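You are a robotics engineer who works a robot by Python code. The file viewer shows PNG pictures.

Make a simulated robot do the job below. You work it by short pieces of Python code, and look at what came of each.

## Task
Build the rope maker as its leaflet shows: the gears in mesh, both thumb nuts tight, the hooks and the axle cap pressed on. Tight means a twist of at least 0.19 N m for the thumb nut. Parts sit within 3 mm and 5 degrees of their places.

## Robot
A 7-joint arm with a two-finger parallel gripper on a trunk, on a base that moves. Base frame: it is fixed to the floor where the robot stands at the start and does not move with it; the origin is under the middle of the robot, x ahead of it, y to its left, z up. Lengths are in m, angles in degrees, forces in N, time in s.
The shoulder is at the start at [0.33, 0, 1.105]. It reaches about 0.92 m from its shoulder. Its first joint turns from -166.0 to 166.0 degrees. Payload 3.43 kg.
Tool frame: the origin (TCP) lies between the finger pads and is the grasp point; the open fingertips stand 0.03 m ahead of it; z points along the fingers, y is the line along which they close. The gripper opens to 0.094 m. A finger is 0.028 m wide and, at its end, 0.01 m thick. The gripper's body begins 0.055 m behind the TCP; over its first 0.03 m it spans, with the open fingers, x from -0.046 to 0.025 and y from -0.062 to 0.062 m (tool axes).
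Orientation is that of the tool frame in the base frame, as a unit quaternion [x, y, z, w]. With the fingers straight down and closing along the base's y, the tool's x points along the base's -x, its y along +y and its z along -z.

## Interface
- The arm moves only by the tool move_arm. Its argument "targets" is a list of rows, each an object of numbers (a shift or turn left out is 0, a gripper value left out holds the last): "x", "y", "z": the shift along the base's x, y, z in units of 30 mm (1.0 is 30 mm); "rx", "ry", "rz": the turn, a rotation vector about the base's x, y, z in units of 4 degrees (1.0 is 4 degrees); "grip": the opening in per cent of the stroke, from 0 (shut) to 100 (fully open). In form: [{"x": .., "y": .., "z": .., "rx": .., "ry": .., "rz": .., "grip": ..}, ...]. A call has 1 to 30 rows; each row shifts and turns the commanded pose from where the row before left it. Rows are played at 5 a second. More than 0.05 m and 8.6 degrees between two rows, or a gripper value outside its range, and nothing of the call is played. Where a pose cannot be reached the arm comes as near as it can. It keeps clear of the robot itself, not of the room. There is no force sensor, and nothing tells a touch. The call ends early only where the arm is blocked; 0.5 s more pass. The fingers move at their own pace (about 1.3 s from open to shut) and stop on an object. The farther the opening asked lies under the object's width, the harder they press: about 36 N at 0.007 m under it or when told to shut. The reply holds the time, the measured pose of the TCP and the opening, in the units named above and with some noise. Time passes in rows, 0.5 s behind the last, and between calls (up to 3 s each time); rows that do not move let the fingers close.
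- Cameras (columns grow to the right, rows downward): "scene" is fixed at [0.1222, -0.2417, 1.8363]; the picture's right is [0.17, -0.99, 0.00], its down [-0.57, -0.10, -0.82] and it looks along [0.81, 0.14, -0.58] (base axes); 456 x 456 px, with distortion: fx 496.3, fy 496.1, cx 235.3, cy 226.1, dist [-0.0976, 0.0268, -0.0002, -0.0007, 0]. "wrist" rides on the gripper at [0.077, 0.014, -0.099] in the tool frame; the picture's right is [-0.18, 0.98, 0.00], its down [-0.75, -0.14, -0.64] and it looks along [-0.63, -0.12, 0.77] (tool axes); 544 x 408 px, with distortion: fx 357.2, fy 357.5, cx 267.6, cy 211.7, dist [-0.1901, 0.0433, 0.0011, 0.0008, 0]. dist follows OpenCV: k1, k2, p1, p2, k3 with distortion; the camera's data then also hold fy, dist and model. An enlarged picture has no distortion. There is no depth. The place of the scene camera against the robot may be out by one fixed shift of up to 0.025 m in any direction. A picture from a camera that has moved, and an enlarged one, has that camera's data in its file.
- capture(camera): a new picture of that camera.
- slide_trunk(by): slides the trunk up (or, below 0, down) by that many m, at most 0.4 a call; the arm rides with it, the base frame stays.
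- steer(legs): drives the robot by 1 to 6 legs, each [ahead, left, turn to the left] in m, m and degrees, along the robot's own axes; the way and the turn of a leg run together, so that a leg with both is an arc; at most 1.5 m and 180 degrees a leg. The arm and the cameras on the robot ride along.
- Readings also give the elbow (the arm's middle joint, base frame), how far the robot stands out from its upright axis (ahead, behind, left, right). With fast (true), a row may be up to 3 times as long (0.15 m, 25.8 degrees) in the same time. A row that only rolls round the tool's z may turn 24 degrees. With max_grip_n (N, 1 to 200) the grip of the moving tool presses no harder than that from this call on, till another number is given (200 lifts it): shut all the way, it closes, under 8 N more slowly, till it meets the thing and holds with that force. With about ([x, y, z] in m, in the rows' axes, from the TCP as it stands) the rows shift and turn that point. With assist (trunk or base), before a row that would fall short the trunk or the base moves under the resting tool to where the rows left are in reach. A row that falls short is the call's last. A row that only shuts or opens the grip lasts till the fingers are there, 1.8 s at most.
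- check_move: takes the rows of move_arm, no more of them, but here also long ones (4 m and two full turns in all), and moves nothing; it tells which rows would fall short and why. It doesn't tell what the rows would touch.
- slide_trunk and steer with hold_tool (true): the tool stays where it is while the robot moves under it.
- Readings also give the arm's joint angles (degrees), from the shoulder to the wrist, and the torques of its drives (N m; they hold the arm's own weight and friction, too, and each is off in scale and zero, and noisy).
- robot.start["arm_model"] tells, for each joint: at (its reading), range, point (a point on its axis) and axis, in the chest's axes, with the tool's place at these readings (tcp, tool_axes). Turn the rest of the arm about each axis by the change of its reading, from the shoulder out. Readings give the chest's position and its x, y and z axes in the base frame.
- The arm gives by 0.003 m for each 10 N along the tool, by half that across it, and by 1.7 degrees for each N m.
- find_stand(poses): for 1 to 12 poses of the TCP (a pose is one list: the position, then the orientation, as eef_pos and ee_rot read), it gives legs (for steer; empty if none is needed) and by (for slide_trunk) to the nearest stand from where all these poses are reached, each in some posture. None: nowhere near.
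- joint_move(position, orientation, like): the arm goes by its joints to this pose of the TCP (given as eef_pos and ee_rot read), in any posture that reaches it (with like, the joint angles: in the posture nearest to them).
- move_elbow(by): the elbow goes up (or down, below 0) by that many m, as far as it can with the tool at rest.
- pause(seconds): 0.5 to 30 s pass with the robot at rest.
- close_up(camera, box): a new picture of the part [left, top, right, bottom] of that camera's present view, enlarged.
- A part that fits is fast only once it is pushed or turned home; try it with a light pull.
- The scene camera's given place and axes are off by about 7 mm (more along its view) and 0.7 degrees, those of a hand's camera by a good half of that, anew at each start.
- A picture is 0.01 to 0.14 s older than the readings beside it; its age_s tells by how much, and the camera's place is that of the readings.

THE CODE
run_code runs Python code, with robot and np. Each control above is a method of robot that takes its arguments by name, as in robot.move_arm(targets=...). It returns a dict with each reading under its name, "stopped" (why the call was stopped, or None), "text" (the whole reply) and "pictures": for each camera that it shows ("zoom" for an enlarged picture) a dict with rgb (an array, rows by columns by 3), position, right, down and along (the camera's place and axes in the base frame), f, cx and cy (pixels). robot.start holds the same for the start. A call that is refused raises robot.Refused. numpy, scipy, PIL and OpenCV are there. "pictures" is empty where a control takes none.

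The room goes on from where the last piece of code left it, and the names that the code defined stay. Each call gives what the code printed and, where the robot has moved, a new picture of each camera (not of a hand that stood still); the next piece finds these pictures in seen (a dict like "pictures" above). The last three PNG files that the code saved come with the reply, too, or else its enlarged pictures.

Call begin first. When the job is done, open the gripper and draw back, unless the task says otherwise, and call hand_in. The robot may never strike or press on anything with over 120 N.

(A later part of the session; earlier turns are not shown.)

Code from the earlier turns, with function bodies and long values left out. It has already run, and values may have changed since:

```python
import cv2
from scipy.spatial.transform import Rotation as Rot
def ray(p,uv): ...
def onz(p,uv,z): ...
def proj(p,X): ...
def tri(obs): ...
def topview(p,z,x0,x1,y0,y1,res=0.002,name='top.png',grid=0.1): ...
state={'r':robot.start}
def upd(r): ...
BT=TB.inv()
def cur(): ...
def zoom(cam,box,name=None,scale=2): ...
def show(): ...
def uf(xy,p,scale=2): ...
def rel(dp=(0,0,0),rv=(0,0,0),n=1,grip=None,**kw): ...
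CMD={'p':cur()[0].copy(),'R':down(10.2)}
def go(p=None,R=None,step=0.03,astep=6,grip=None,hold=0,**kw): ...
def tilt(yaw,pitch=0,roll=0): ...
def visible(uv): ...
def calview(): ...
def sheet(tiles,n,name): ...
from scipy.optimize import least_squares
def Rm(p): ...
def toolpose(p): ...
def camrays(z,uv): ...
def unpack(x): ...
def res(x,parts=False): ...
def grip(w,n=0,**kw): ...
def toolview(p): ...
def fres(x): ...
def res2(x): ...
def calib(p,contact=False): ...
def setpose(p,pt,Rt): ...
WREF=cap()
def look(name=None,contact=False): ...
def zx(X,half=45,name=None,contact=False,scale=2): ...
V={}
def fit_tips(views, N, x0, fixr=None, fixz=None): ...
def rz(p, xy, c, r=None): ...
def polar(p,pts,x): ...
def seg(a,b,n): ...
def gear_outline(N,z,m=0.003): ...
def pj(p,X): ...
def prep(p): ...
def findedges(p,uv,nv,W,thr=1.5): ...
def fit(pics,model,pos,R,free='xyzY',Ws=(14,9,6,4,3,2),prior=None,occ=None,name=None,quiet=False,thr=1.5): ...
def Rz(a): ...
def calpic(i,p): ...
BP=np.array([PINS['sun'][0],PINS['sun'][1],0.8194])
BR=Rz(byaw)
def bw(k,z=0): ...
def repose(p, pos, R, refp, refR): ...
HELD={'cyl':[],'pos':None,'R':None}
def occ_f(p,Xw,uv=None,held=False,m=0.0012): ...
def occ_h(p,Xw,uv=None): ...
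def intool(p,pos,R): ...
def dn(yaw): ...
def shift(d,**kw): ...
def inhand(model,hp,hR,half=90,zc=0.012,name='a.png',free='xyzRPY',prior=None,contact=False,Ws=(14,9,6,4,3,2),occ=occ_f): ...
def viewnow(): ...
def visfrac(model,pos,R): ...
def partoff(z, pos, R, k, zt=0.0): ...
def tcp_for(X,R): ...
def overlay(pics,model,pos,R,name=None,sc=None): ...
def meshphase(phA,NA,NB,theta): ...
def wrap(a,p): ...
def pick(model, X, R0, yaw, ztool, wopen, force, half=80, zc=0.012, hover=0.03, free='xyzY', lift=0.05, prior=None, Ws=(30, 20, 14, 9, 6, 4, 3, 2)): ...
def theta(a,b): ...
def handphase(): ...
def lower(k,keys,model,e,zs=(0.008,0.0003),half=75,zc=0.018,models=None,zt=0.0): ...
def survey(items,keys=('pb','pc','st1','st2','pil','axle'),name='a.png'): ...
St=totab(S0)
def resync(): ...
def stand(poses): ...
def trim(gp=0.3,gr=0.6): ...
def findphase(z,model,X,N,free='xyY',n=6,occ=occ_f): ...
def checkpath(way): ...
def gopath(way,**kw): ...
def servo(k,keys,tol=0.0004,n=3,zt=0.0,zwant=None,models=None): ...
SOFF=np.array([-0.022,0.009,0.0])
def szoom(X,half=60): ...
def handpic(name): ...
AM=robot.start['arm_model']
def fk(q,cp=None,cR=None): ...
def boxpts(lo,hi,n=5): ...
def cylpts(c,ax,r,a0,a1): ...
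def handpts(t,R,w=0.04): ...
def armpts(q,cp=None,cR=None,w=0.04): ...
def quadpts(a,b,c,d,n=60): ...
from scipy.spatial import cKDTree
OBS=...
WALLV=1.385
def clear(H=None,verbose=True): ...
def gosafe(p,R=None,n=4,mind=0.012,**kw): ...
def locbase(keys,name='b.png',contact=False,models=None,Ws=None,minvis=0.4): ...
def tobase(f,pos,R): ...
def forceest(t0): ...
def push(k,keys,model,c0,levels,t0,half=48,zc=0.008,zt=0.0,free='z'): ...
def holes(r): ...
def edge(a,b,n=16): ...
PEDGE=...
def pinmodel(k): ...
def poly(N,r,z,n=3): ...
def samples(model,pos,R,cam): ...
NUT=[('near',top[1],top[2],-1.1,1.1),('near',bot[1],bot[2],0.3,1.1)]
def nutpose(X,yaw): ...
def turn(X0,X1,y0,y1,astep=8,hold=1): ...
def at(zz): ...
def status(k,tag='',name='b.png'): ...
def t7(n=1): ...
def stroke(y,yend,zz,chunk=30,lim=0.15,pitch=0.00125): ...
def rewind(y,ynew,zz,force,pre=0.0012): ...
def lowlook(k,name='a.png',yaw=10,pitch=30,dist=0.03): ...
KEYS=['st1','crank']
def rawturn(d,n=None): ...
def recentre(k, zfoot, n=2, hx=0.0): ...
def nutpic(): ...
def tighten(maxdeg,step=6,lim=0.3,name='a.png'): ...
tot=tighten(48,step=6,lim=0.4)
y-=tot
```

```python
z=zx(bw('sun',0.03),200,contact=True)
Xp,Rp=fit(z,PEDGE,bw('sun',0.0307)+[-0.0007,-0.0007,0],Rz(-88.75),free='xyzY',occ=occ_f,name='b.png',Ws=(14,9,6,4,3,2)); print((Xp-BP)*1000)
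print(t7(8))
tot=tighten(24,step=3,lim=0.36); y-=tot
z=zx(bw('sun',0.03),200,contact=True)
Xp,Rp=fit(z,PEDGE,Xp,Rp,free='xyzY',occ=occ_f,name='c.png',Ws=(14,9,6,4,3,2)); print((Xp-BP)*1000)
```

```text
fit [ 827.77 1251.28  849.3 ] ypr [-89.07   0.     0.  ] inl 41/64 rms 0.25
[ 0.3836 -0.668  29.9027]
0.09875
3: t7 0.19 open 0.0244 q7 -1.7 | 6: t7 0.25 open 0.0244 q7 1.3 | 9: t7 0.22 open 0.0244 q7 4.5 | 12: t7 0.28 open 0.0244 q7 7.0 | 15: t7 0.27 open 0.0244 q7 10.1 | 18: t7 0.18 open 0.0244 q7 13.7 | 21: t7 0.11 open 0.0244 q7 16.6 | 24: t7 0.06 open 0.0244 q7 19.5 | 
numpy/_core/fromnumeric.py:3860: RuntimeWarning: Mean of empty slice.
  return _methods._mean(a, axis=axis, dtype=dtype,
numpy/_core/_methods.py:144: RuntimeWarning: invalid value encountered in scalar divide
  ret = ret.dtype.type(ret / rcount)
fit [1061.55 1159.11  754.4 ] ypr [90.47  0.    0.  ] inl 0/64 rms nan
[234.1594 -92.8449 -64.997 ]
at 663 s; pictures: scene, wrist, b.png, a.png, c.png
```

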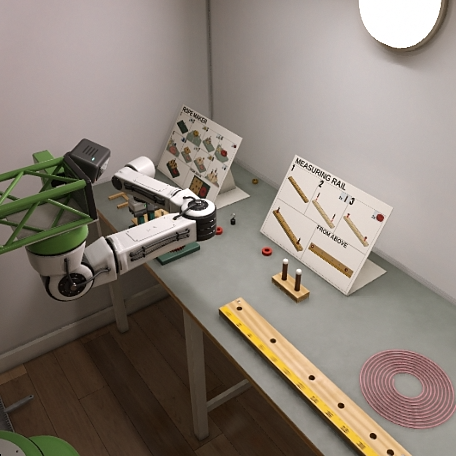

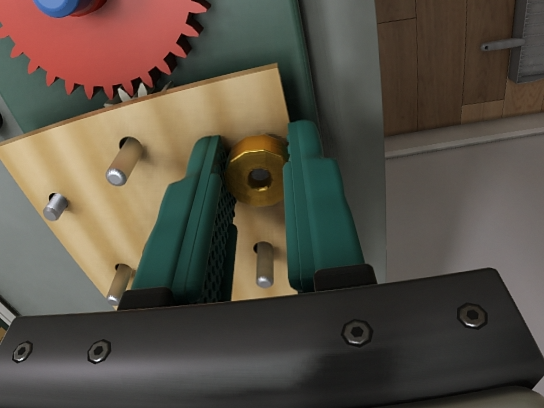

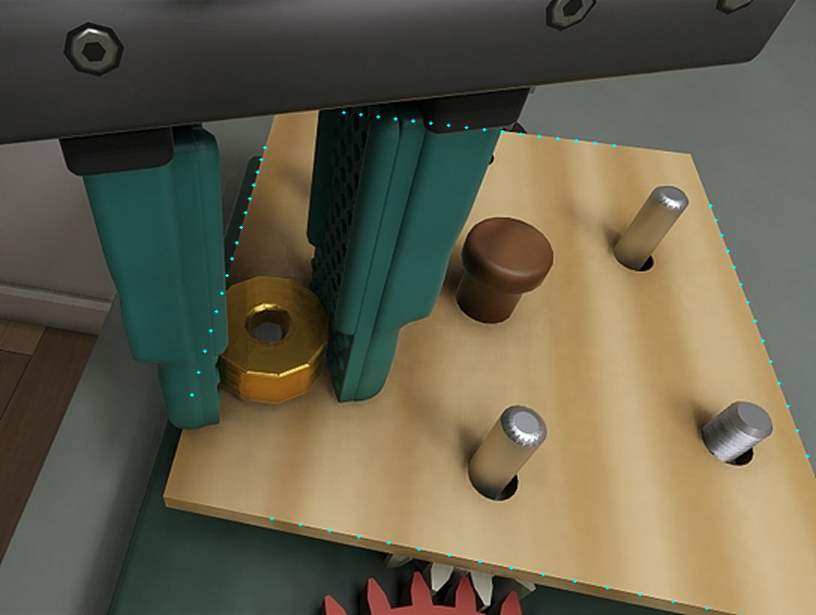

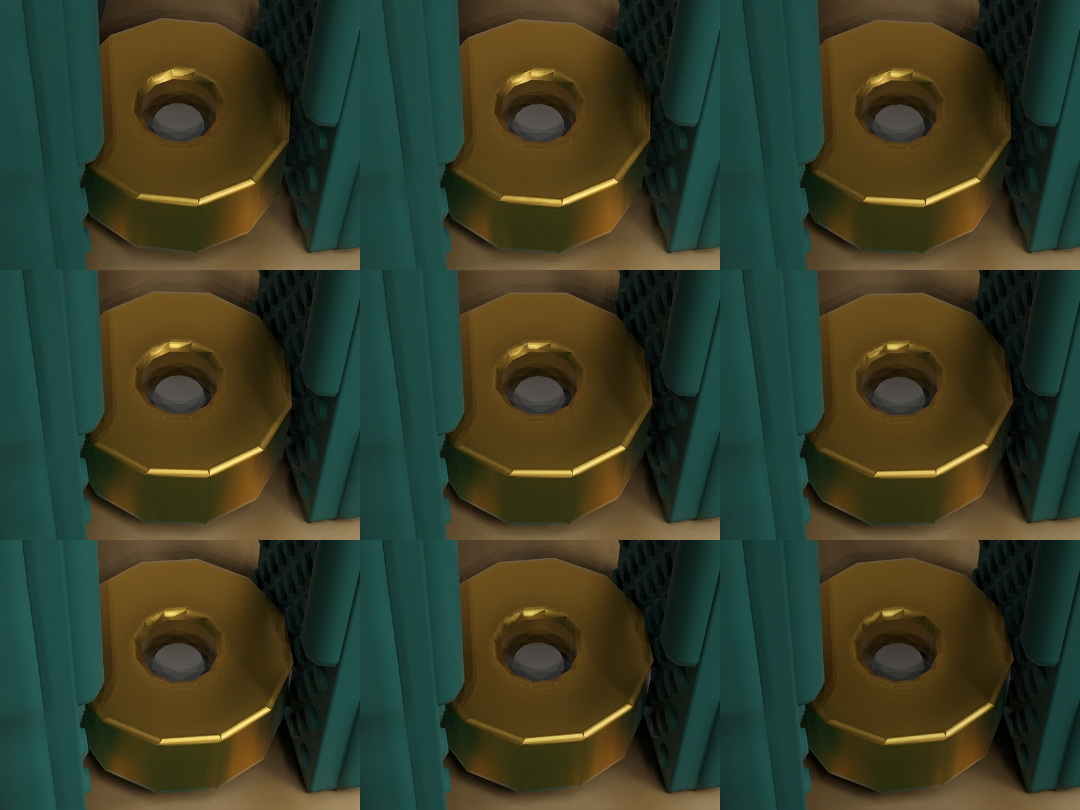

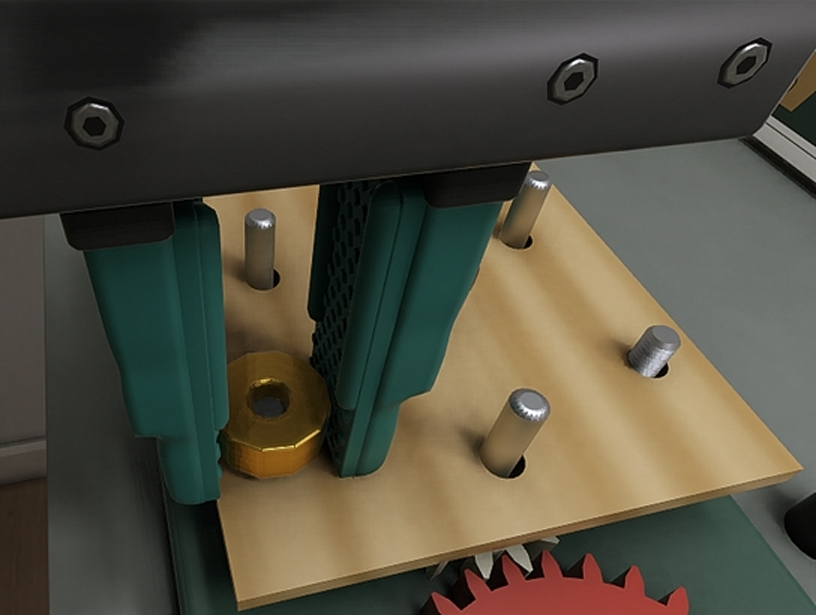

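```python
shift([0,0,0.001]); grip(0.04,1); HELD['pos']=None
shift([0,0,0.05],step=0.01); go([0.80,1.235,0.97],dn(10),grip=100,hold=4); trim(0.6,0.7)
w=look('a.png')
im=topview(w,0.85,0.72,0.95,1.05,1.36,res=0.0003,name='b.png',grid=0.05)
```

```text
at 670 s; pictures: scene, wrist, a.png, b.png
```

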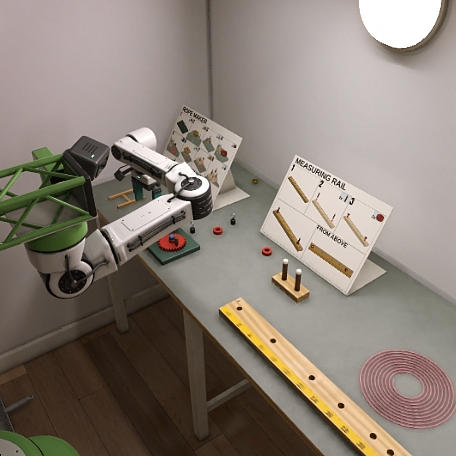

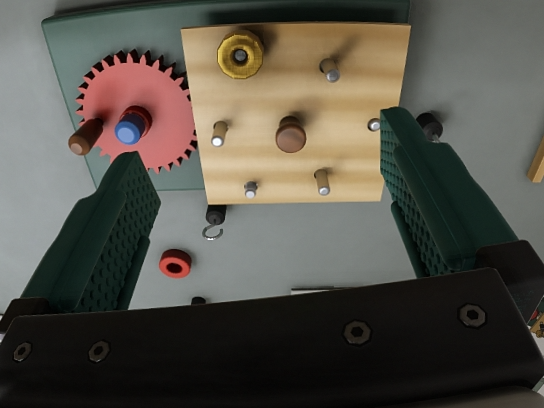

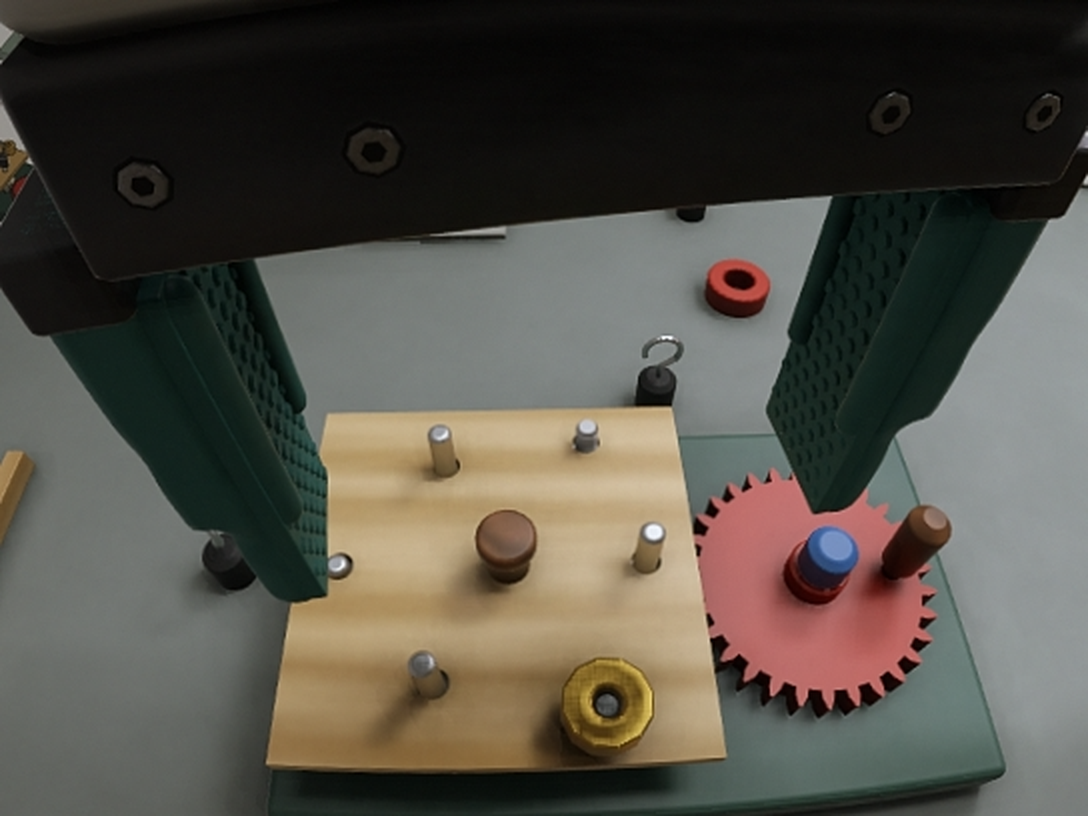

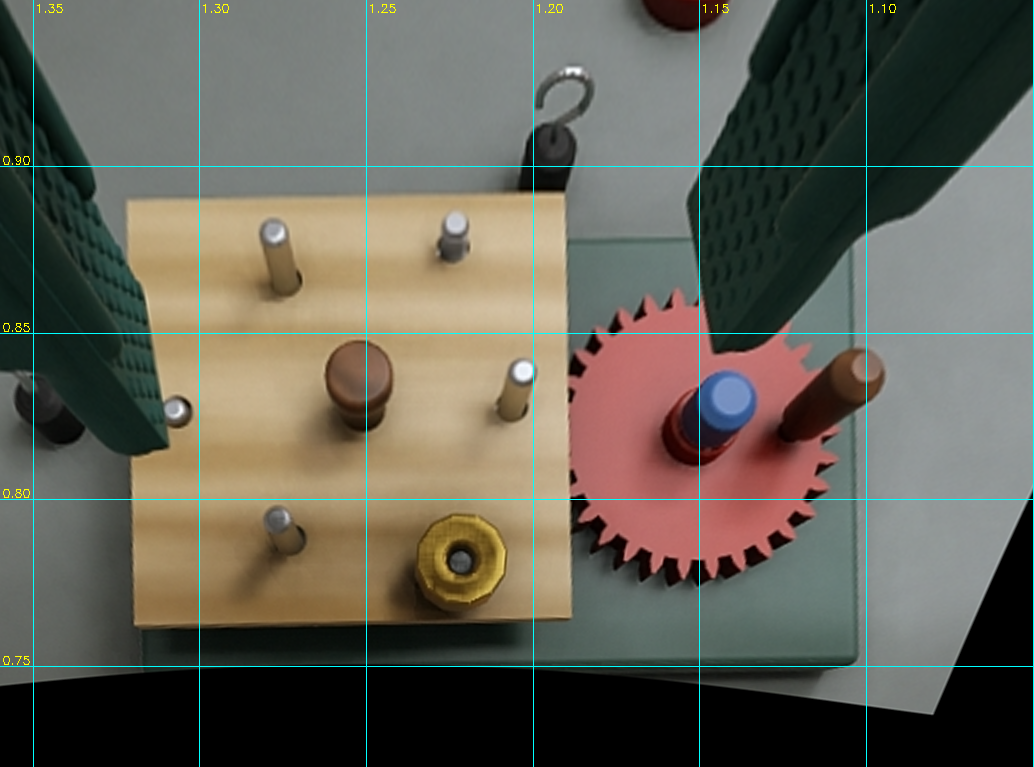

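```python
def nutstate(k,name='a.png',z0=0.0298):
    L=locbase(['st1','st2','pil','crank'] if k is None else [q for q in ('st1','st2','pil','crank') if q not in NUTON],minvis=0.3,name=None)
    z=repose(zx(bw(k,0.04),45),L[1],L[2],BP,BR); best=None
    for a in range(0,30,5):
        for dz in(-0.0008,0,0.0008):
            p_,R_=fit(z,NUT,bw(k,z0+dz),Rz(a),free='zY',Ws=(6,4,3,2),quiet=True,occ=occ_f)
            if best is None or fit.q>best[0]: best=(fit.q,p_,R_)
    q,p_,R_=best; ph=R_.as_euler('ZYX',degrees=True)[0]%30; print('nut',k,'foot %.2f phase %.1f q %.2f'%((p_[2]-BP[2])*1000,ph,q)); overlay(z,NUT,p_,R_,name); return ph
NUTON=['st2']
go([0.77,1.222,0.93],dn(10),hold=2)
ph0=nutstate('st2','b.png')
y=ph0+15+180; HELD['pos']=np.array([0,0.0001,0.0325])
go(nutpose(bw('st2',0.07),10),dn(10),grip=40); turn(bw('st2',0.07),bw('st2',0.07),10,y); go(nutpose(bw('st2',0.0298),y),dn(y),step=0.006,hold=2)
KEYS=['st1','crank','pil']; recentre('st2',0.0298,n=3)
print('free',t7(6)); grip(0,3,max_grip_n=200); shift([0,0,-0.002],step=0.002,hold=1)
def seq(n=4):
    v=[state['r']['joint torques'][6]]
    for i in range(n-1): upd(robot.pause(seconds=0.5)); v.append(state['r']['joint torques'][6])
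    return v
tiles=[cv2.resize(nutpic(),(360,270))]
for i in range(8):
    rawturn(-5); y-=5; print(i,seq(),state['r']['opening']); tiles.append(cv2.resize(nutpic(),(360,270)))
sheet(tiles,3,'a.png')
shift([0,0,0.002]); grip(0.04,1); HELD['pos']=None
shift([0,0,0.045],step=0.01); go([0.77,1.222,0.93],dn(100),grip=100); go(None,dn(10),hold=2); ph1=nutstate('st2','c.png')
```

```text
base ['st1', 'crank'] [-0.19  0.75 -0.35] [-0.2  -0.04 -0.01] q 0.81
nut st2 foot 29.36 phase 10.5 q 0.93
base ['crank'] [-1.1   0.18  0.27] [-0.11 -0.01  0.01] q 0.47
part - place [-0.31 -1.04 30.45] ypr [-169.2     0.14   -0.28]
base ['crank'] [-0.14  1.09  0.57] [-0.12  0.02 -0.  ] q 0.47
part - place [ 0.66 -0.21 30.05] ypr [-169.22    0.02   -0.23]
base ['crank'] [-0.28  0.65  0.38] [-0.08  0.02 -0.02] q 0.44
part - place [-0.01  0.46 29.67] ypr [-169.21   -0.01   -0.17]
free 0.015
0 [0.13, 0.11, 0.13, 0.1] 0.0251
1 [0.15, 0.1, 0.01, 0.13] 0.025
2 [0.27, 0.16, 0.15, 0.14] 0.0245
3 [0.26, 0.11, 0.14, 0.12] 0.0243
4 [0.23, 0.24, 0.15, 0.04] 0.0245
5 [0.22, 0.16, 0.06, -0.03] 0.0245
6 [0.24, 0.21, 0.17, 0.08] 0.0245
7 [0.31, 0.2, 0.14, 0.14] 0.0245
base ['st1', 'crank'] [-0.33  0.38 -0.07] [-0.18 -0.07 -0.02] q 0.80
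nut st2 foot 29.38 phase 4.9 q 0.90
at 710 s; pictures: scene, wrist, b.png, a.png, c.png
```

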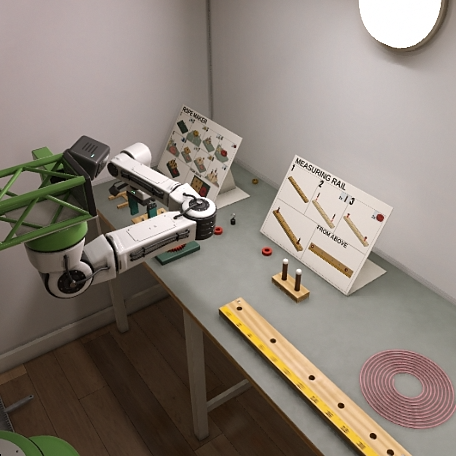

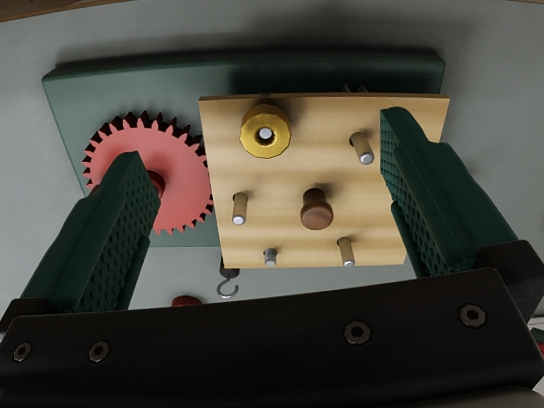

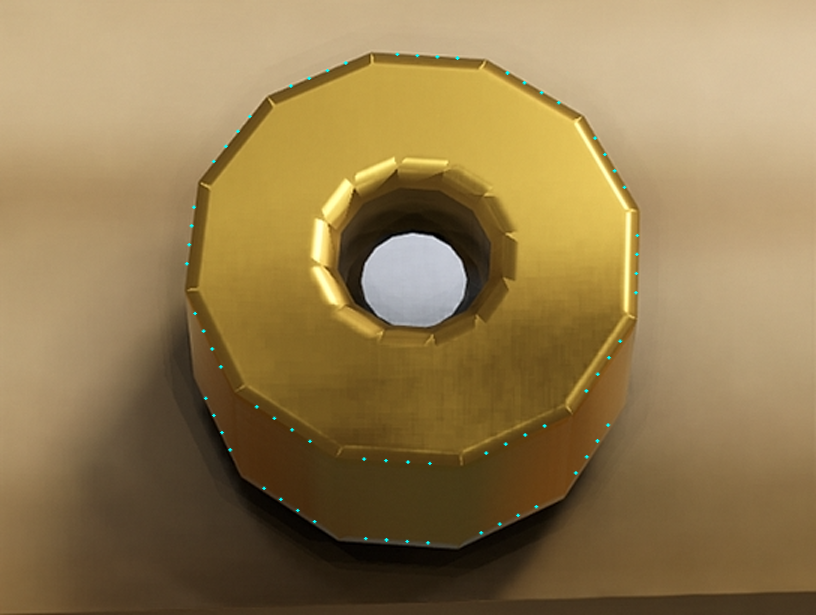

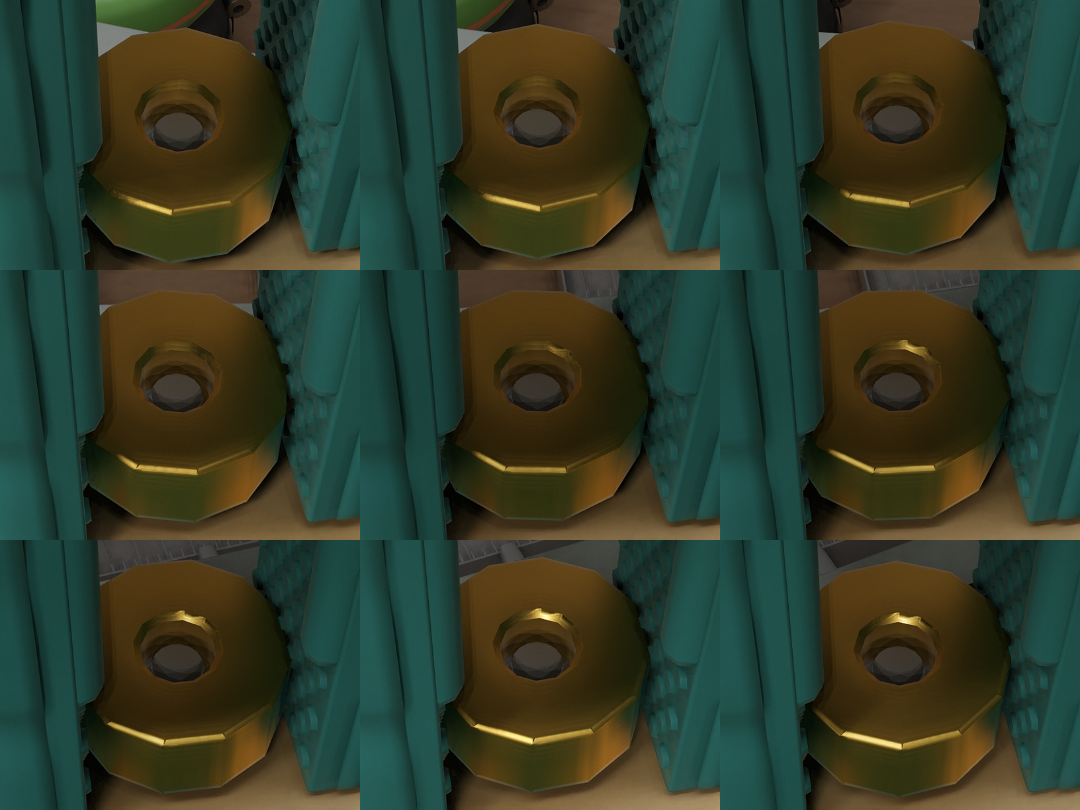

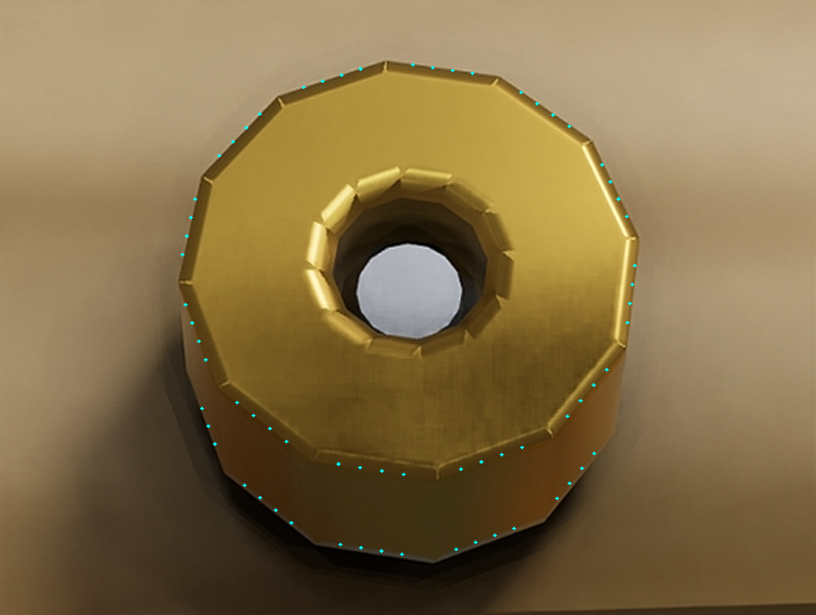

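```python
gopath([([0.77,1.2,1.03],dn(10)),([0.72,1.0,1.06],dn(20))])
r=upd(robot.slide_trunk(by=0.08)); resync(); show()
r=upd(robot.steer(legs=[[0.33,0,0],[0,0.12,0]])); resync(); show(); print(r['text']); clear()
if gopath([([1.15,1.14,1.10],dn(50))]):
    shift([0,0,0],hold=2); trim(0.5,0.8); show(); clear(); w=look('a.png')
```

```text
3 every row is in reach
t 714.6 tcp [0.7194 0.9976 1.1389] ypr [20.04 -0.11  0.02] open 0.0939 q [40.0, 101.8, -61.4, 139.7, 119.6, -98.5, 85.1] elb [0.711 0.66  1.281] chest [0.414 0.866 1.185]
t 719.0 tcp [1.0486 1.1203 1.1402] ypr [20.18 -0.09  0.14] open 0.0939 q [40.0, 101.9, -61.3, 139.7, 119.7, -98.5, 85.2] elb [1.039 0.784 1.279] chest [0.743 0.989 1.184]
time: 719.0
eef_pos: [1.5336, 0.0507, 1.1402]
ee_rot: [0.215, 0.977, 0.001, 0.001]
opening: 0.0939
joint angles: [40.0, 101.9, -61.3, 139.7, 119.7, -98.5, 85.2]
joint torques: [0.24, 12.42, 6.22, -3.11, -0.95, 0.08, -0.08]
elbow: [1.2886, -0.1805, 1.2788]
trunk travel left (down, up): [-0.379, 0.231]
robot x, y, heading: [0.9866, 0.4036, -44.9]
stands out: [0.703, 0.45, 0.328, 0.339]
chest position: [1.2241, 0.174, 1.1841]
chest axes: [[0.7104, -0.7038, -0.0002], [0.7038, 0.7104, -0.0001], [0.0002, -0.0001, 1.0]]
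[(193, 'fingers', 'rope'), (200, 'fingers', 'measuring'), (217, 'body', 'rope'), (233, 'body', 'measuring'), (252, 'elbow', 'measuring')]
2 every row is in reach
t 722.4 tcp [1.15   1.1414 1.0993] ypr [49.59  0.24 -0.22] open 0.0939 q [34.5, 99.4, -74.7, 124.5, 106.4, -97.3, 42.9] elb [1.061 0.813 1.256] chest [0.742 0.988 1.184]
[(94, 'fingers', 'measuring'), (118, 'fingers', 'rope'), (132, 'body', 'rope'), (137, 'body', 'measuring'), (173, 'body', 'wall')]
at 722 s; pictures: scene, wrist, a.png
```

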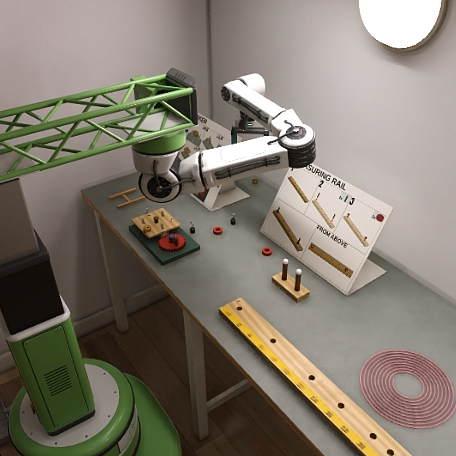

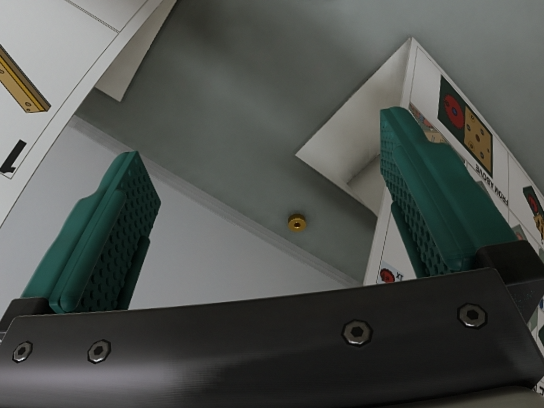

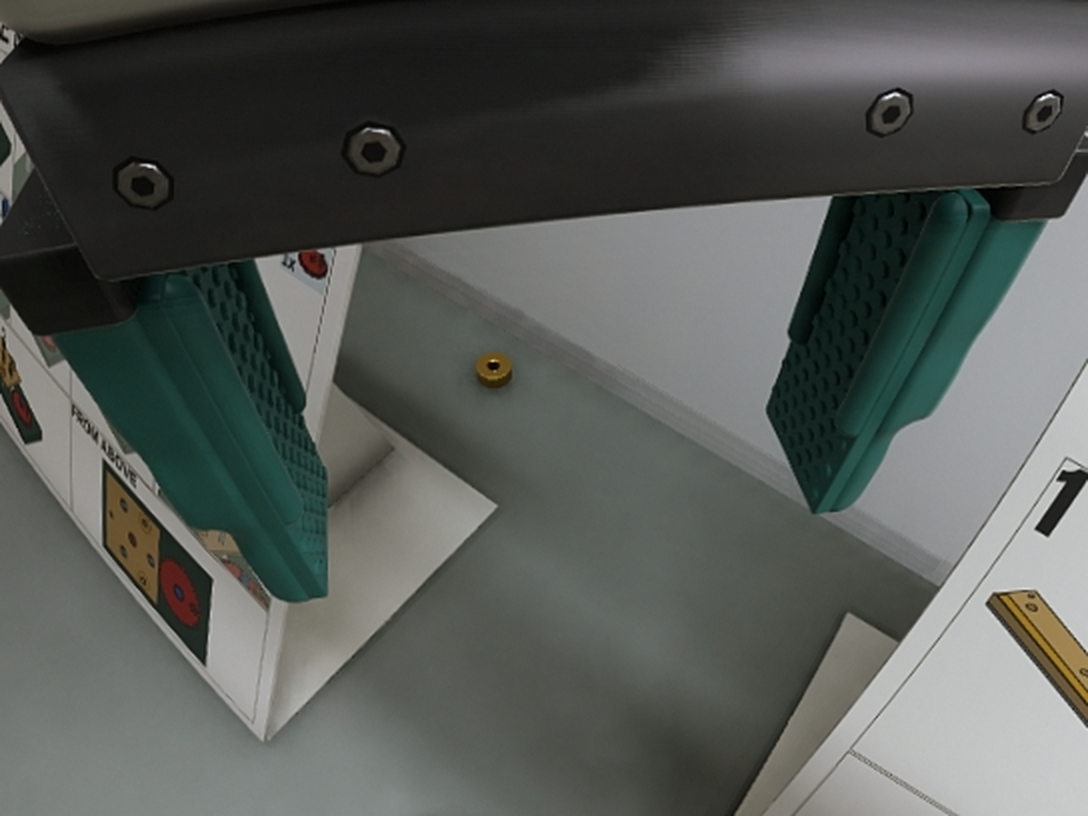

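```python
for k,xy,zz_ in [('nut',(493,365),0.8143),('foot',(497,506),0.801),('rBR',(266,741),0.80),('strut',(393,447),0.802),('edge1',(600,392),0.799),('edge2',(900,567),0.799),('band1',(600,370),0.799),('band2',(900,540),0.799)]: print(k,onz(w,uf(xy,w),zz_))
s=dict(St); s['position']=St['position']+SOFF
for uv in [(208.3,5),(210,60),(211.5,110)]:
    o,d=ray(s,uv); print([ (o+d*(U-o[1])/d[1]).round(3) for U in (1.715,1.735)])
for uv in [(40,352),(100,325)]: print('skirt',onz(s,uv,0))
V['n3']=zx(onz(w,uf((493,365),w),0.8143),60,'b.png')
if gopath([([1.20,1.15,1.12],tilt(65,25))]):
    shift([0,0,0],hold=2); show(); clear(); w2=look('a.png')
```

```text
nut [1.3276 1.3377 0.8143]
foot [1.249 1.265 0.801]
rBR [1.0582 1.2631 0.8   ]
strut [1.238  1.3485 0.802 ]
edge1 [1.3666 1.2712 0.799 ]
edge2 [1.3727 1.0389 0.799 ]
band1 [1.3834 1.2836 0.799 ]
band2 [1.3909 1.0467 0.799 ]
[array([1.368, 1.715, 1.436]), array([1.381, 1.735, 1.432])]
[array([1.369, 1.715, 1.212]), array([1.382, 1.735, 1.205])]
[array([1.37 , 1.715, 0.985]), array([1.383, 1.735, 0.976])]
skirt [0.3708 1.7385 0.    ]
skirt [0.6822 1.7405 0.    ]
2 every row is in reach
t 724.6 tcp [1.2002 1.148  1.1191] ypr [ 65.01 -25.26   0.24] open 0.0939 q [41.5, 88.2, -69.0, 126.1, 92.6, -84.1, 20.2] elb [1.045 0.769 1.187] chest [0.742 0.988 1.186]
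[(78, 'fingers', 'measuring'), (96, 'fingers', 'rope'), (112, 'body', 'measuring'), (115, 'fingers', 'wall'), (130, 'body', 'wall')]
at 725 s; pictures: scene, wrist, b.png, a.png
```

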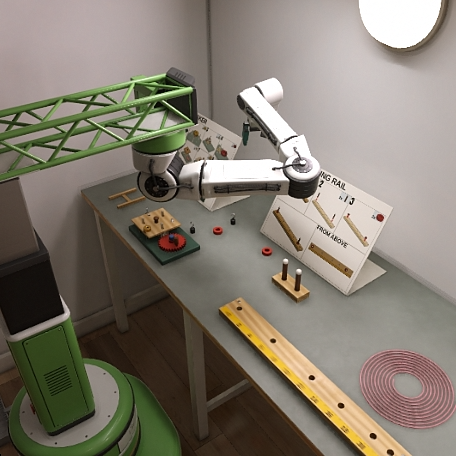

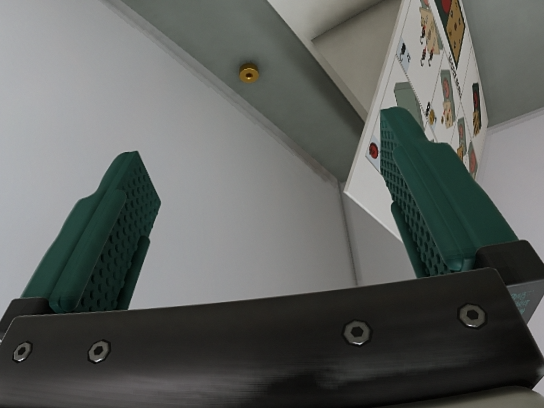

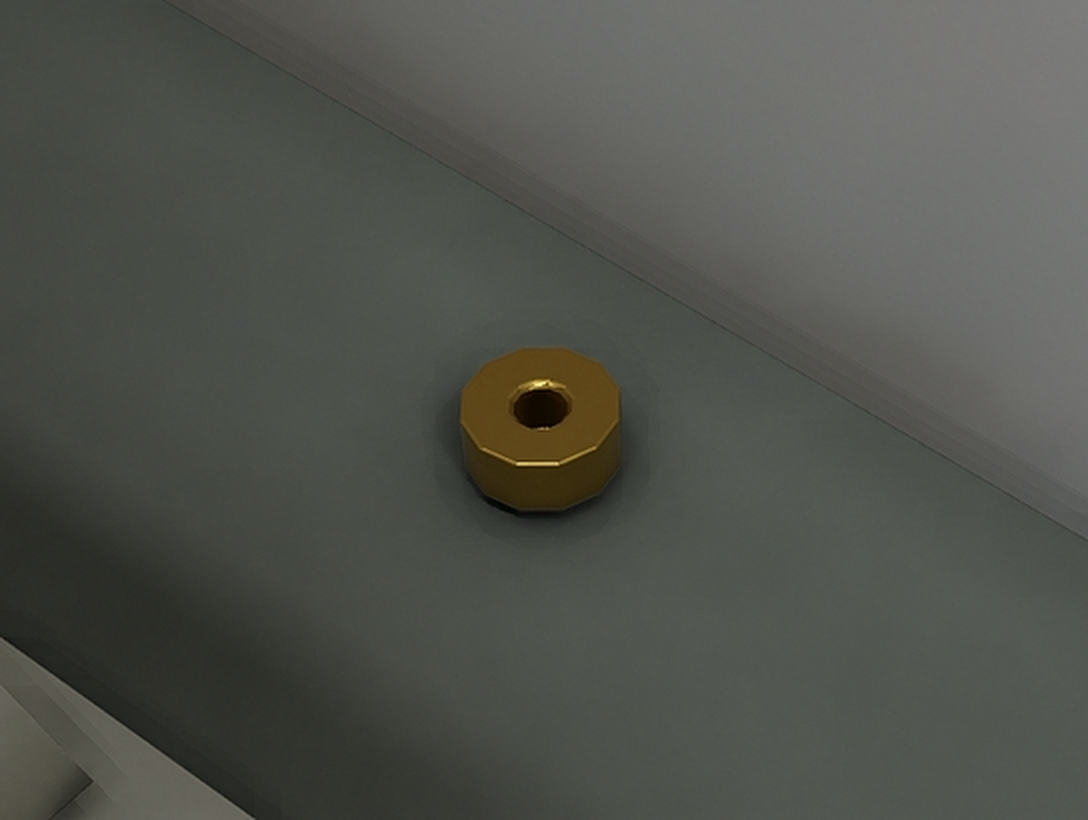

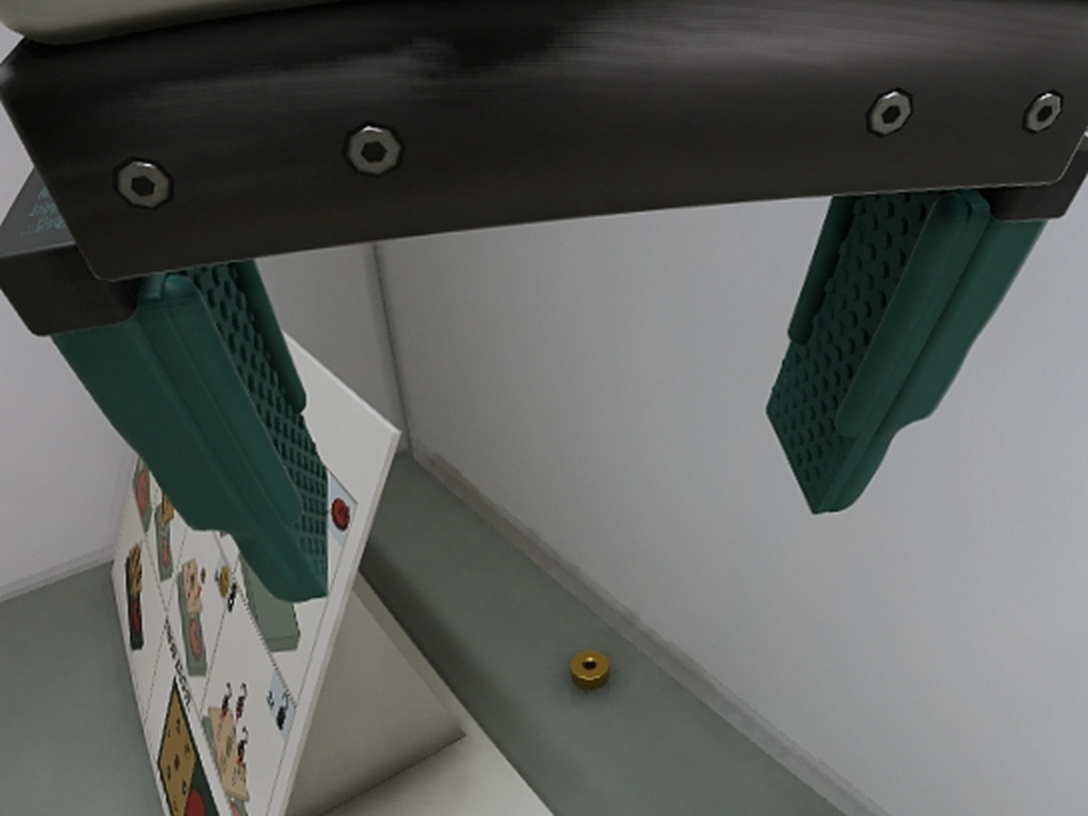

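```python
for xy in [(376,250),(408,440)]:
    o,d=ray(w2,uf(xy,w2)); print([(o+d*(U-o[1])/d[1]).round(3) for U in (1.735,1.755)])
print('rTR',tri([(w2,uf((398,432),w2)),(s,(243,137.5))]))
print('nut',tri([(w2,uf((590,664),w2)),(w,uf((493,365),w))]))
XN2=onz(V['n3'],uf((541,404),V['n3']),0.8143); XN2[2]=0.7988; best=None
for a in range(0,30,5):
    p_,R_=fit(V['n3'],NUT,XN2,Rz(a),free='xyY',Ws=(6,4,3,2),quiet=True)
    if best is None or fit.q>best[0]: best=(fit.q,p_,R_)
_,XN2,RN2=best; phn=RN2.as_euler('ZYX',degrees=True)[0]%30; print(best[0],XN2,phn)
LO=np.array(AM['range'])[:,0]; HI=np.array(AM['range'])[:,1]
def ik(t,R,q0,cp=None,ez=None,cR=None):
    def f(q):
        pts,axs,tt,RR=fk(q,cp,cR); r=[(tt-t)*1000,np.degrees((RR*R.inv()).as_rotvec())*5,(q-q0)*0.01]
        if ez is not None: r.append([(pts[3][2]-ez)*30])
        return np.concatenate(r)
    s_=least_squares(f,np.clip(q0,LO+0.1,HI-0.1),bounds=(LO,HI),max_nfev=60); return s_.x,np.linalg.norm(s_.fun[:6])
def clearall(H):
    out=[]
    for k,v in H.items():
        for o,T in OBS.items(): out.append((T.query(v)[0].min(),k,o))
        out.append((WALLV-v[:,0].max(),k,'wall'))
        if k!='fingers': out.append((v[:,2].min()-0.8,k,'table'))
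    out.sort(); return out
WALLV=1.385
cp0=BT.apply(state['r']['chest position']); q_=np.array(state['r']['joint angles']); res_=[]
for yw in (phn+15-30,phn+15,phn+45,phn+75):
  for pit in (15,25,35,45):
    R=tilt(yw,pit); T=XN2+[0,0,0.012]-R.apply([0,0,0.028])
    hc=clearall(handpts(T,R,0.04))[0]
    for dz in (0,0.1):
      for ez in (1.12,1.2,1.3):
        cp=cp0+[0,0,dz]; q,err=ik(T,R,np.array([0,90,-90,80,90,-70,30.]),cp,ez+dz*0.5)
        if err<1: c=clearall(armpts(q,cp))[0]; res_.append((round(c[0]*1000),c[1:],round(yw),pit,dz,ez,q.round(0)))
    print(round(yw),pit,round(hc[0]*1000),hc[1:])
res_.sort(key=lambda a:-a[0])
for a in res_[:14]: print(a)
```

```text
[array([1.379, 1.735, 1.015]), array([1.386, 1.755, 1.011])]
[array([1.376, 1.735, 0.8  ]), array([1.383, 1.755, 0.789])]
rTR (array([1.2018, 1.2438, 1.0749]), [0.0003629965317391631, 0.00036299653173921595])
nut (array([1.3284, 1.3384, 0.8142]), [0.0006284392706146218, 0.0006284392706147451])
1.0 [1.3281 1.3389 0.7988] 25.320288015619198
10 15 1 ('camera', 'rope')
10 25 1 ('camera', 'rope')
10 35 1 ('flange', 'rope')
10 45 2 ('camera', 'rope')
40 15 2 ('camera', 'rope')
40 25 5 ('camera', 'rope')
40 35 2 ('body', 'rope')
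40 45 2 ('body', 'rope')
70 15 -1 ('body', 'wall')
70 25 4 ('body', 'wall')
70 35 9 ('body', 'wall')
70 45 9 ('camera', 'table')
100 15 -13 ('body', 'wall')
100 25 -17 ('body', 'wall')
100 35 -20 ('body', 'wall')
100 45 -23 ('body', 'wall')
(10, ('camera', 'table'), 70, 45, 0, 1.3, array([  10.,   91., -135.,   85.,   47.,   -1.,   51.]))
(10, ('camera', 'table'), 70, 45, 0.1, 1.3, array([   7.,   78., -133.,   73.,   61.,   -1.,   29.]))
(9, ('camera', 'table'), 70, 45, 0, 1.12, array([  16.,   82., -117.,   88.,   70.,  -18.,   15.]))
(9, ('camera', 'table'), 70, 45, 0, 1.2, array([  11.,   91., -133.,   86.,   52.,   -3.,   45.]))
(9, ('camera', 'table'), 70, 45, 0.1, 1.12, array([  10.,   75., -124.,   74.,   74.,   -9.,    9.]))
(9, ('camera', 'table'), 70, 45, 0.1, 1.2, array([   7.,   78., -133.,   73.,   61.,   -1.,   29.]))
(8, ('fork', 'rope'), 70, 35, 0, 1.12, array([  13.,   82., -111.,   85.,   78.,  -34.,    8.]))
(8, ('fork', 'rope'), 70, 35, 0, 1.2, array([   5.,   95., -130.,   85.,   93.,  -16.,   11.]))
(3, ('fork', 'rope'), 40, 25, 0.1, 1.2, array([  -7.,   88., -143.,   75.,   68.,  -23.,   68.]))
(3, ('forearm', 'rope'), 70, 25, 0.1, 1.12, array([   3.,   74., -111.,   67.,   83.,  -39.,   -2.]))
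(3, ('forearm', 'rope'), 70, 25, 0.1, 1.2, array([  -7.,   87., -137.,   66.,  116.,  -22.,   -8.]))
(3, ('fork', 'rope'), 70, 25, 0.1, 1.3, array([ -14.,   91., -147.,   61.,  142.,  -19.,  -25.]))
(3, ('forearm', 'rope'), 70, 35, 0, 1.3, array([  -6.,  104., -144.,   79.,  147.,   -9.,  -28.]))
(3, ('fork', 'rope'), 70, 35, 0.1, 1.12, array([   7.,   74., -117.,   72.,   80.,  -25.,    2.]))
at 725 s; pictures: none, as the robot has not moved
```

```python
o,d=ray(w2,uf((398,432),w2)); rTR=o+d*(1.266-o[1])/d[1]; print(rTR)
OBS['rope']=cKDTree(np.vstack([quadpts((1.057,1.262,.8),(1.05,1.672,.8),(rTR[0]-0.007,1.678,rTR[2]),rTR,80),quadpts((1.24,1.345,.8),(1.235,1.6,.8),(1.17,1.6,1.0),(1.176,1.345,1.0)),quadpts((1.057,1.262,.803),(1.05,1.67,.803),(1.243,1.67,.803),(1.25,1.265,.803))]))
def clearall(H):
    out=[]
    for k,v in H.items():
        for o,T in OBS.items(): out.append((T.query(v)[0].min(),k,o))
        out.append(((1.389-0.018*(v[:,1]-1.33)-v[:,0]).min(),k,'wall'))
        if k!='fingers': out.append((v[:,2].min()-0.8,k,'table'))
    out.sort(); return out
def clear(H=None,verbose=True):
    out=clearall(H or armpts(state['r']['joint angles'],w=state['r']['opening']))
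    if verbose: print([(round(d*1000),k,o) for d,k,o in out[:4]])
    return out[0][0]
def gR(az,pit,spin): # fingers lean toward azimuth az by pit; spin about the tool axis (0: camera below/behind, 180: on top)
    return tilt(az,pit)*Rot.from_euler('z',spin,degrees=True)
cands=[]
for az in range(20,101,10):
  for pit in range(10,71,10):
    for spin in (0,180):
        R=gR(az,pit,spin); T=XN2+[0,0,0.013]-R.apply([0,0,0.026]); H=handpts(T,R,0.036); H['wristc']=cylpts(T,R.apply([0,0,1]),0.055,-0.25,-0.15)
        c=clearall(H)[0]; cands.append((round(c[0]*1000),c[1:],az,pit,spin))
cands.sort(key=lambda a:-a[0])
for a in cands[:14]: print(a)
res_=[]
for c in cands[:9]:
    az,pit,spin=c[2:]; R=gR(az,pit,spin); T=XN2+[0,0,0.013]-R.apply([0,0,0.026])
    for dv_ in [(0,0,0),(0,0,0.12),(0.04,-0.12,0),(0.04,-0.12,0.12),(0.04,0.08,0.1)]:
      for ez in (-0.1,0,0.1):
        cp=cp0+dv_; q,err=ik(T,R,np.array([10,85,-110,85,75,-30,20. if spin==0 else -160]),cp,cp[2]+ez)
        if err<1: cc=clearall(armpts(q,cp,w=0.036)); res_.append((round(cc[0][0]*1000),[(round(x[0]*1000),)+x[1:] for x in cc[:2]],az,pit,spin,dv_,ez,q.round(0)))
res_.sort(key=lambda a:-a[0])
for a in res_[:16]: print(a)
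```

```text
[1.2092 1.266  1.0635]
(27, ('fingers', 'wall'), 60, 50, 180)
(25, ('body', 'rope'), 50, 50, 180)
(22, ('camera', 'table'), 60, 40, 0)
(21, ('body', 'wall'), 30, 10, 0)
(21, ('body', 'wall'), 70, 50, 180)
(18, ('camera', 'wall'), 60, 40, 180)
(16, ('wristc', 'rope'), 60, 30, 0)
(16, ('body', 'wall'), 70, 40, 0)
(16, ('body', 'wall'), 70, 40, 180)
(14, ('body', 'wall'), 40, 10, 0)
(12, ('camera', 'rope'), 20, 10, 0)
(11, ('wristc', 'rope'), 50, 40, 0)
(11, ('wristc', 'rope'), 50, 40, 180)
(11, ('body', 'wall'), 60, 20, 0)
(27, [(27, 'fingers', 'wall'), (28, 'body', 'rope')], 60, 50, 180, (0, 0, 0.12), -0.1, array([  13.,   64., -123.,   64.,    3.,   -3., -103.]))
(26, [(26, 'forearm', 'measuring'), (27, 'fingers', 'wall')], 60, 50, 180, (0, 0, 0), -0.1, array([  19.,   76., -118.,   89.,   31.,  -19., -126.]))
(25, [(25, 'forearm', 'measuring'), (27, 'fingers', 'wall')], 60, 50, 180, (0, 0, 0.12), 0, array([  13.,   65., -124.,   63.,   -3.,   -2.,  -97.]))
(25, [(25, 'body', 'rope'), (29, 'body', 'table')], 50, 50, 180, (0, 0, 0), -0.1, array([  18.,   77., -120.,   90.,   16.,  -27., -105.]))
(25, [(25, 'body', 'rope'), (28, 'forearm', 'measuring')], 50, 50, 180, (0, 0, 0), 0.1, array([   4.,   96., -147.,   79.,  -33.,  -15.,  -24.]))
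(25, [(25, 'body', 'rope'), (29, 'forearm', 'measuring')], 50, 50, 180, (0, 0, 0.12), -0.1, array([   5.,   74., -138.,   59.,  -47.,  -10.,  -27.]))
(25, [(25, 'forearm', 'measuring'), (25, 'body', 'rope')], 50, 50, 180, (0.04, -0.12, 0.12), -0.1, array([ -14.,   76., -145.,   55.,  -22.,  -16.,  -33.]))
(25, [(25, 'body', 'rope'), (26, 'forearm', 'measuring')], 50, 50, 180, (0.04, -0.12, 0.12), 0, array([ -15.,   77., -147.,   55.,  -24.,  -16.,  -29.]))
(25, [(25, 'body', 'rope'), (26, 'forearm', 'measuring')], 50, 50, 180, (0.04, -0.12, 0.12), 0.1, array([ -15.,   77., -147.,   55.,  -24.,  -16.,  -29.]))
(25, [(25, 'body', 'rope'), (29, 'body', 'table')], 50, 50, 180, (0.04, 0.08, 0.1), 0, array([  14.,   84., -147.,   80.,  -46.,  -20.,  -27.]))
(25, [(25, 'body', 'rope'), (29, 'body', 'table')], 50, 50, 180, (0.04, 0.08, 0.1), 0.1, array([  14.,   84., -147.,   80.,  -46.,  -20.,  -27.]))
(24, [(24, 'forearm', 'measuring'), (27, 'fingers', 'wall')], 60, 50, 180, (0, 0, 0.12), 0.1, array([  12.,   65., -124.,   63.,   -5.,   -2.,  -95.]))
(23, [(23, 'camera', 'table'), (26, 'fingers', 'wall')], 60, 40, 0, (0, 0, 0.12), 0.1, array([   4.,   77., -139.,   66.,   15.,   -3.,   87.]))
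(23, [(23, 'camera', 'table'), (26, 'fingers', 'wall')], 60, 40, 0, (0.04, -0.12, 0.12), 0.1, array([ -14.,   77., -144.,   56.,   12.,   -3.,  105.]))
(23, [(23, 'camera', 'table'), (26, 'fingers', 'wall')], 60, 40, 0, (0.04, 0.08, 0.1), 0.1, array([  17.,   83., -141.,   78.,  -26.,   -3.,  122.]))
(22, [(22, 'camera', 'table'), (26, 'fingers', 'wall')], 60, 40, 0, (0, 0, 0), 0, array([   9.,   93., -134.,   87.,   41.,  -12.,   67.]))
at 725 s; pictures: none, as the robot has not moved
```

```python
AZ,PIT=54,50; RG=gR(AZ,PIT,180)
def grasp_tcp(X,R=RG): # the pads' lower tip corner 2 mm over the table, right under the nut's axis
    return np.array([X[0],X[1],0.7988+0.002])-R.apply([-0.014,0,0.030])
TG=grasp_tcp(XN2); print(TG,RG.apply([-0.014,0,0.03]),RG.apply([0.014,0,0.03]))
qg,err=ik(TG,RG,np.array([18,77,-120,90,20,-25,-110.]),cp0,cp0[2]-0.1); print(qg,err); clear(armpts(qg,cp0,w=0.038))
path=[TG,TG+[-0.003,-0.01,0.03],TG+[-0.02,-0.05,0.07],TG+[-0.06,-0.09,0.12],TG+[-0.12,-0.12,0.18],TG+[-0.2,-0.14,0.2]]
q=qg
for a,b in zip(path[:-1],path[1:]):
    for s_ in (0.5,1):
        T=a+(b-a)*s_; q,err=ik(T,RG,q,cp0); print(T.round(3),q.round(0),round(err,1),fk(q,cp0)[0][3].round(2),end=' '); clear(armpts(q,cp0,w=0.038))
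```

```text
[1.3199 1.3276 0.8308] [ 0.0082  0.0113 -0.03  ] [ 0.0188  0.0259 -0.0086]
[  17.4502   77.2215 -119.8503   88.3311   20.8086  -22.3982 -110.5967] 0.00014813905056225443
[(25, 'fingers', 'wall'), (29, 'body', 'rope'), (31, 'body', 'table'), (32, 'camera', 'wall')]
[1.318 1.323 0.846] [  18.   79. -120.   91.   22.  -23. -110.] 0.0 [1.09 0.91 1.1 ] [(26, 'fingers', 'wall'), (33, 'camera', 'wall'), (35, 'forearm', 'measuring'), (36, 'body', 'rope')]
[1.317 1.318 0.861] [  19.   81. -120.   93.   23.  -24. -110.] 0.0 [1.1  0.9  1.11] [(28, 'fingers', 'wall'), (35, 'camera', 'wall'), (38, 'forearm', 'measuring'), (39, 'wrist', 'rope')]
[1.308 1.298 0.881] [  23.   84. -120.   99.   23.  -25. -109.] 0.0 [1.09 0.88 1.13] [(37, 'fingers', 'wall'), (42, 'forearm', 'measuring'), (42, 'wrist', 'rope'), (44, 'camera', 'wall')]
[1.3   1.278 0.901] [  26.   87. -120.  104.   23.  -25. -109.] 0.0 [1.09 0.85 1.15] [(40, 'body', 'rope'), (46, 'forearm', 'measuring'), (46, 'fingers', 'wall'), (47, 'wrist', 'rope')]
[1.28  1.258 0.926] [  31.   90. -120.  111.   23.  -27. -108.] 0.0 [1.08 0.83 1.17] [(26, 'body', 'rope'), (50, 'flange', 'rope'), (52, 'camera', 'rope'), (59, 'wrist', 'rope')]
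[1.26  1.238 0.951] [  35.   94. -119.  118.   24.  -28. -107.] 0.0 [1.07 0.81 1.19] [(22, 'body', 'rope'), (45, 'fingers', 'rope'), (48, 'camera', 'rope'), (61, 'flange', 'rope')]
[1.23  1.223 0.981] [  39.   98. -117.  126.   24.  -31. -105.] 0.0 [1.05 0.78 1.22] [(30, 'fingers', 'rope'), (37, 'body', 'rope'), (55, 'camera', 'rope'), (68, 'body', 'measuring')]
[1.2   1.208 1.011] [  43.  102. -115.  133.   25.  -33. -103.] 0.0 [1.03 0.76 1.25] [(17, 'fingers', 'rope'), (75, 'body', 'rope'), (83, 'body', 'measuring'), (89, 'camera', 'rope')]
[1.16  1.198 1.021] [  46.  102. -115.  141.   23.  -37. -101.] 0.0 [1.02 0.75 1.25] [(32, 'fingers', 'rope'), (104, 'body', 'measuring'), (108, 'body', 'rope'), (117, 'camera', 'rope')]
[1.12  1.188 1.031] [  48.  109. -118.  147.   14.  -37.  -91.] 0.0 [1.01 0.75 1.29] [(66, 'fingers', 'rope'), (133, 'body', 'measuring'), (141, 'body', 'rope'), (145, 'fingers', 'measuring')]
at 725 s; pictures: none, as the robot has not moved
```

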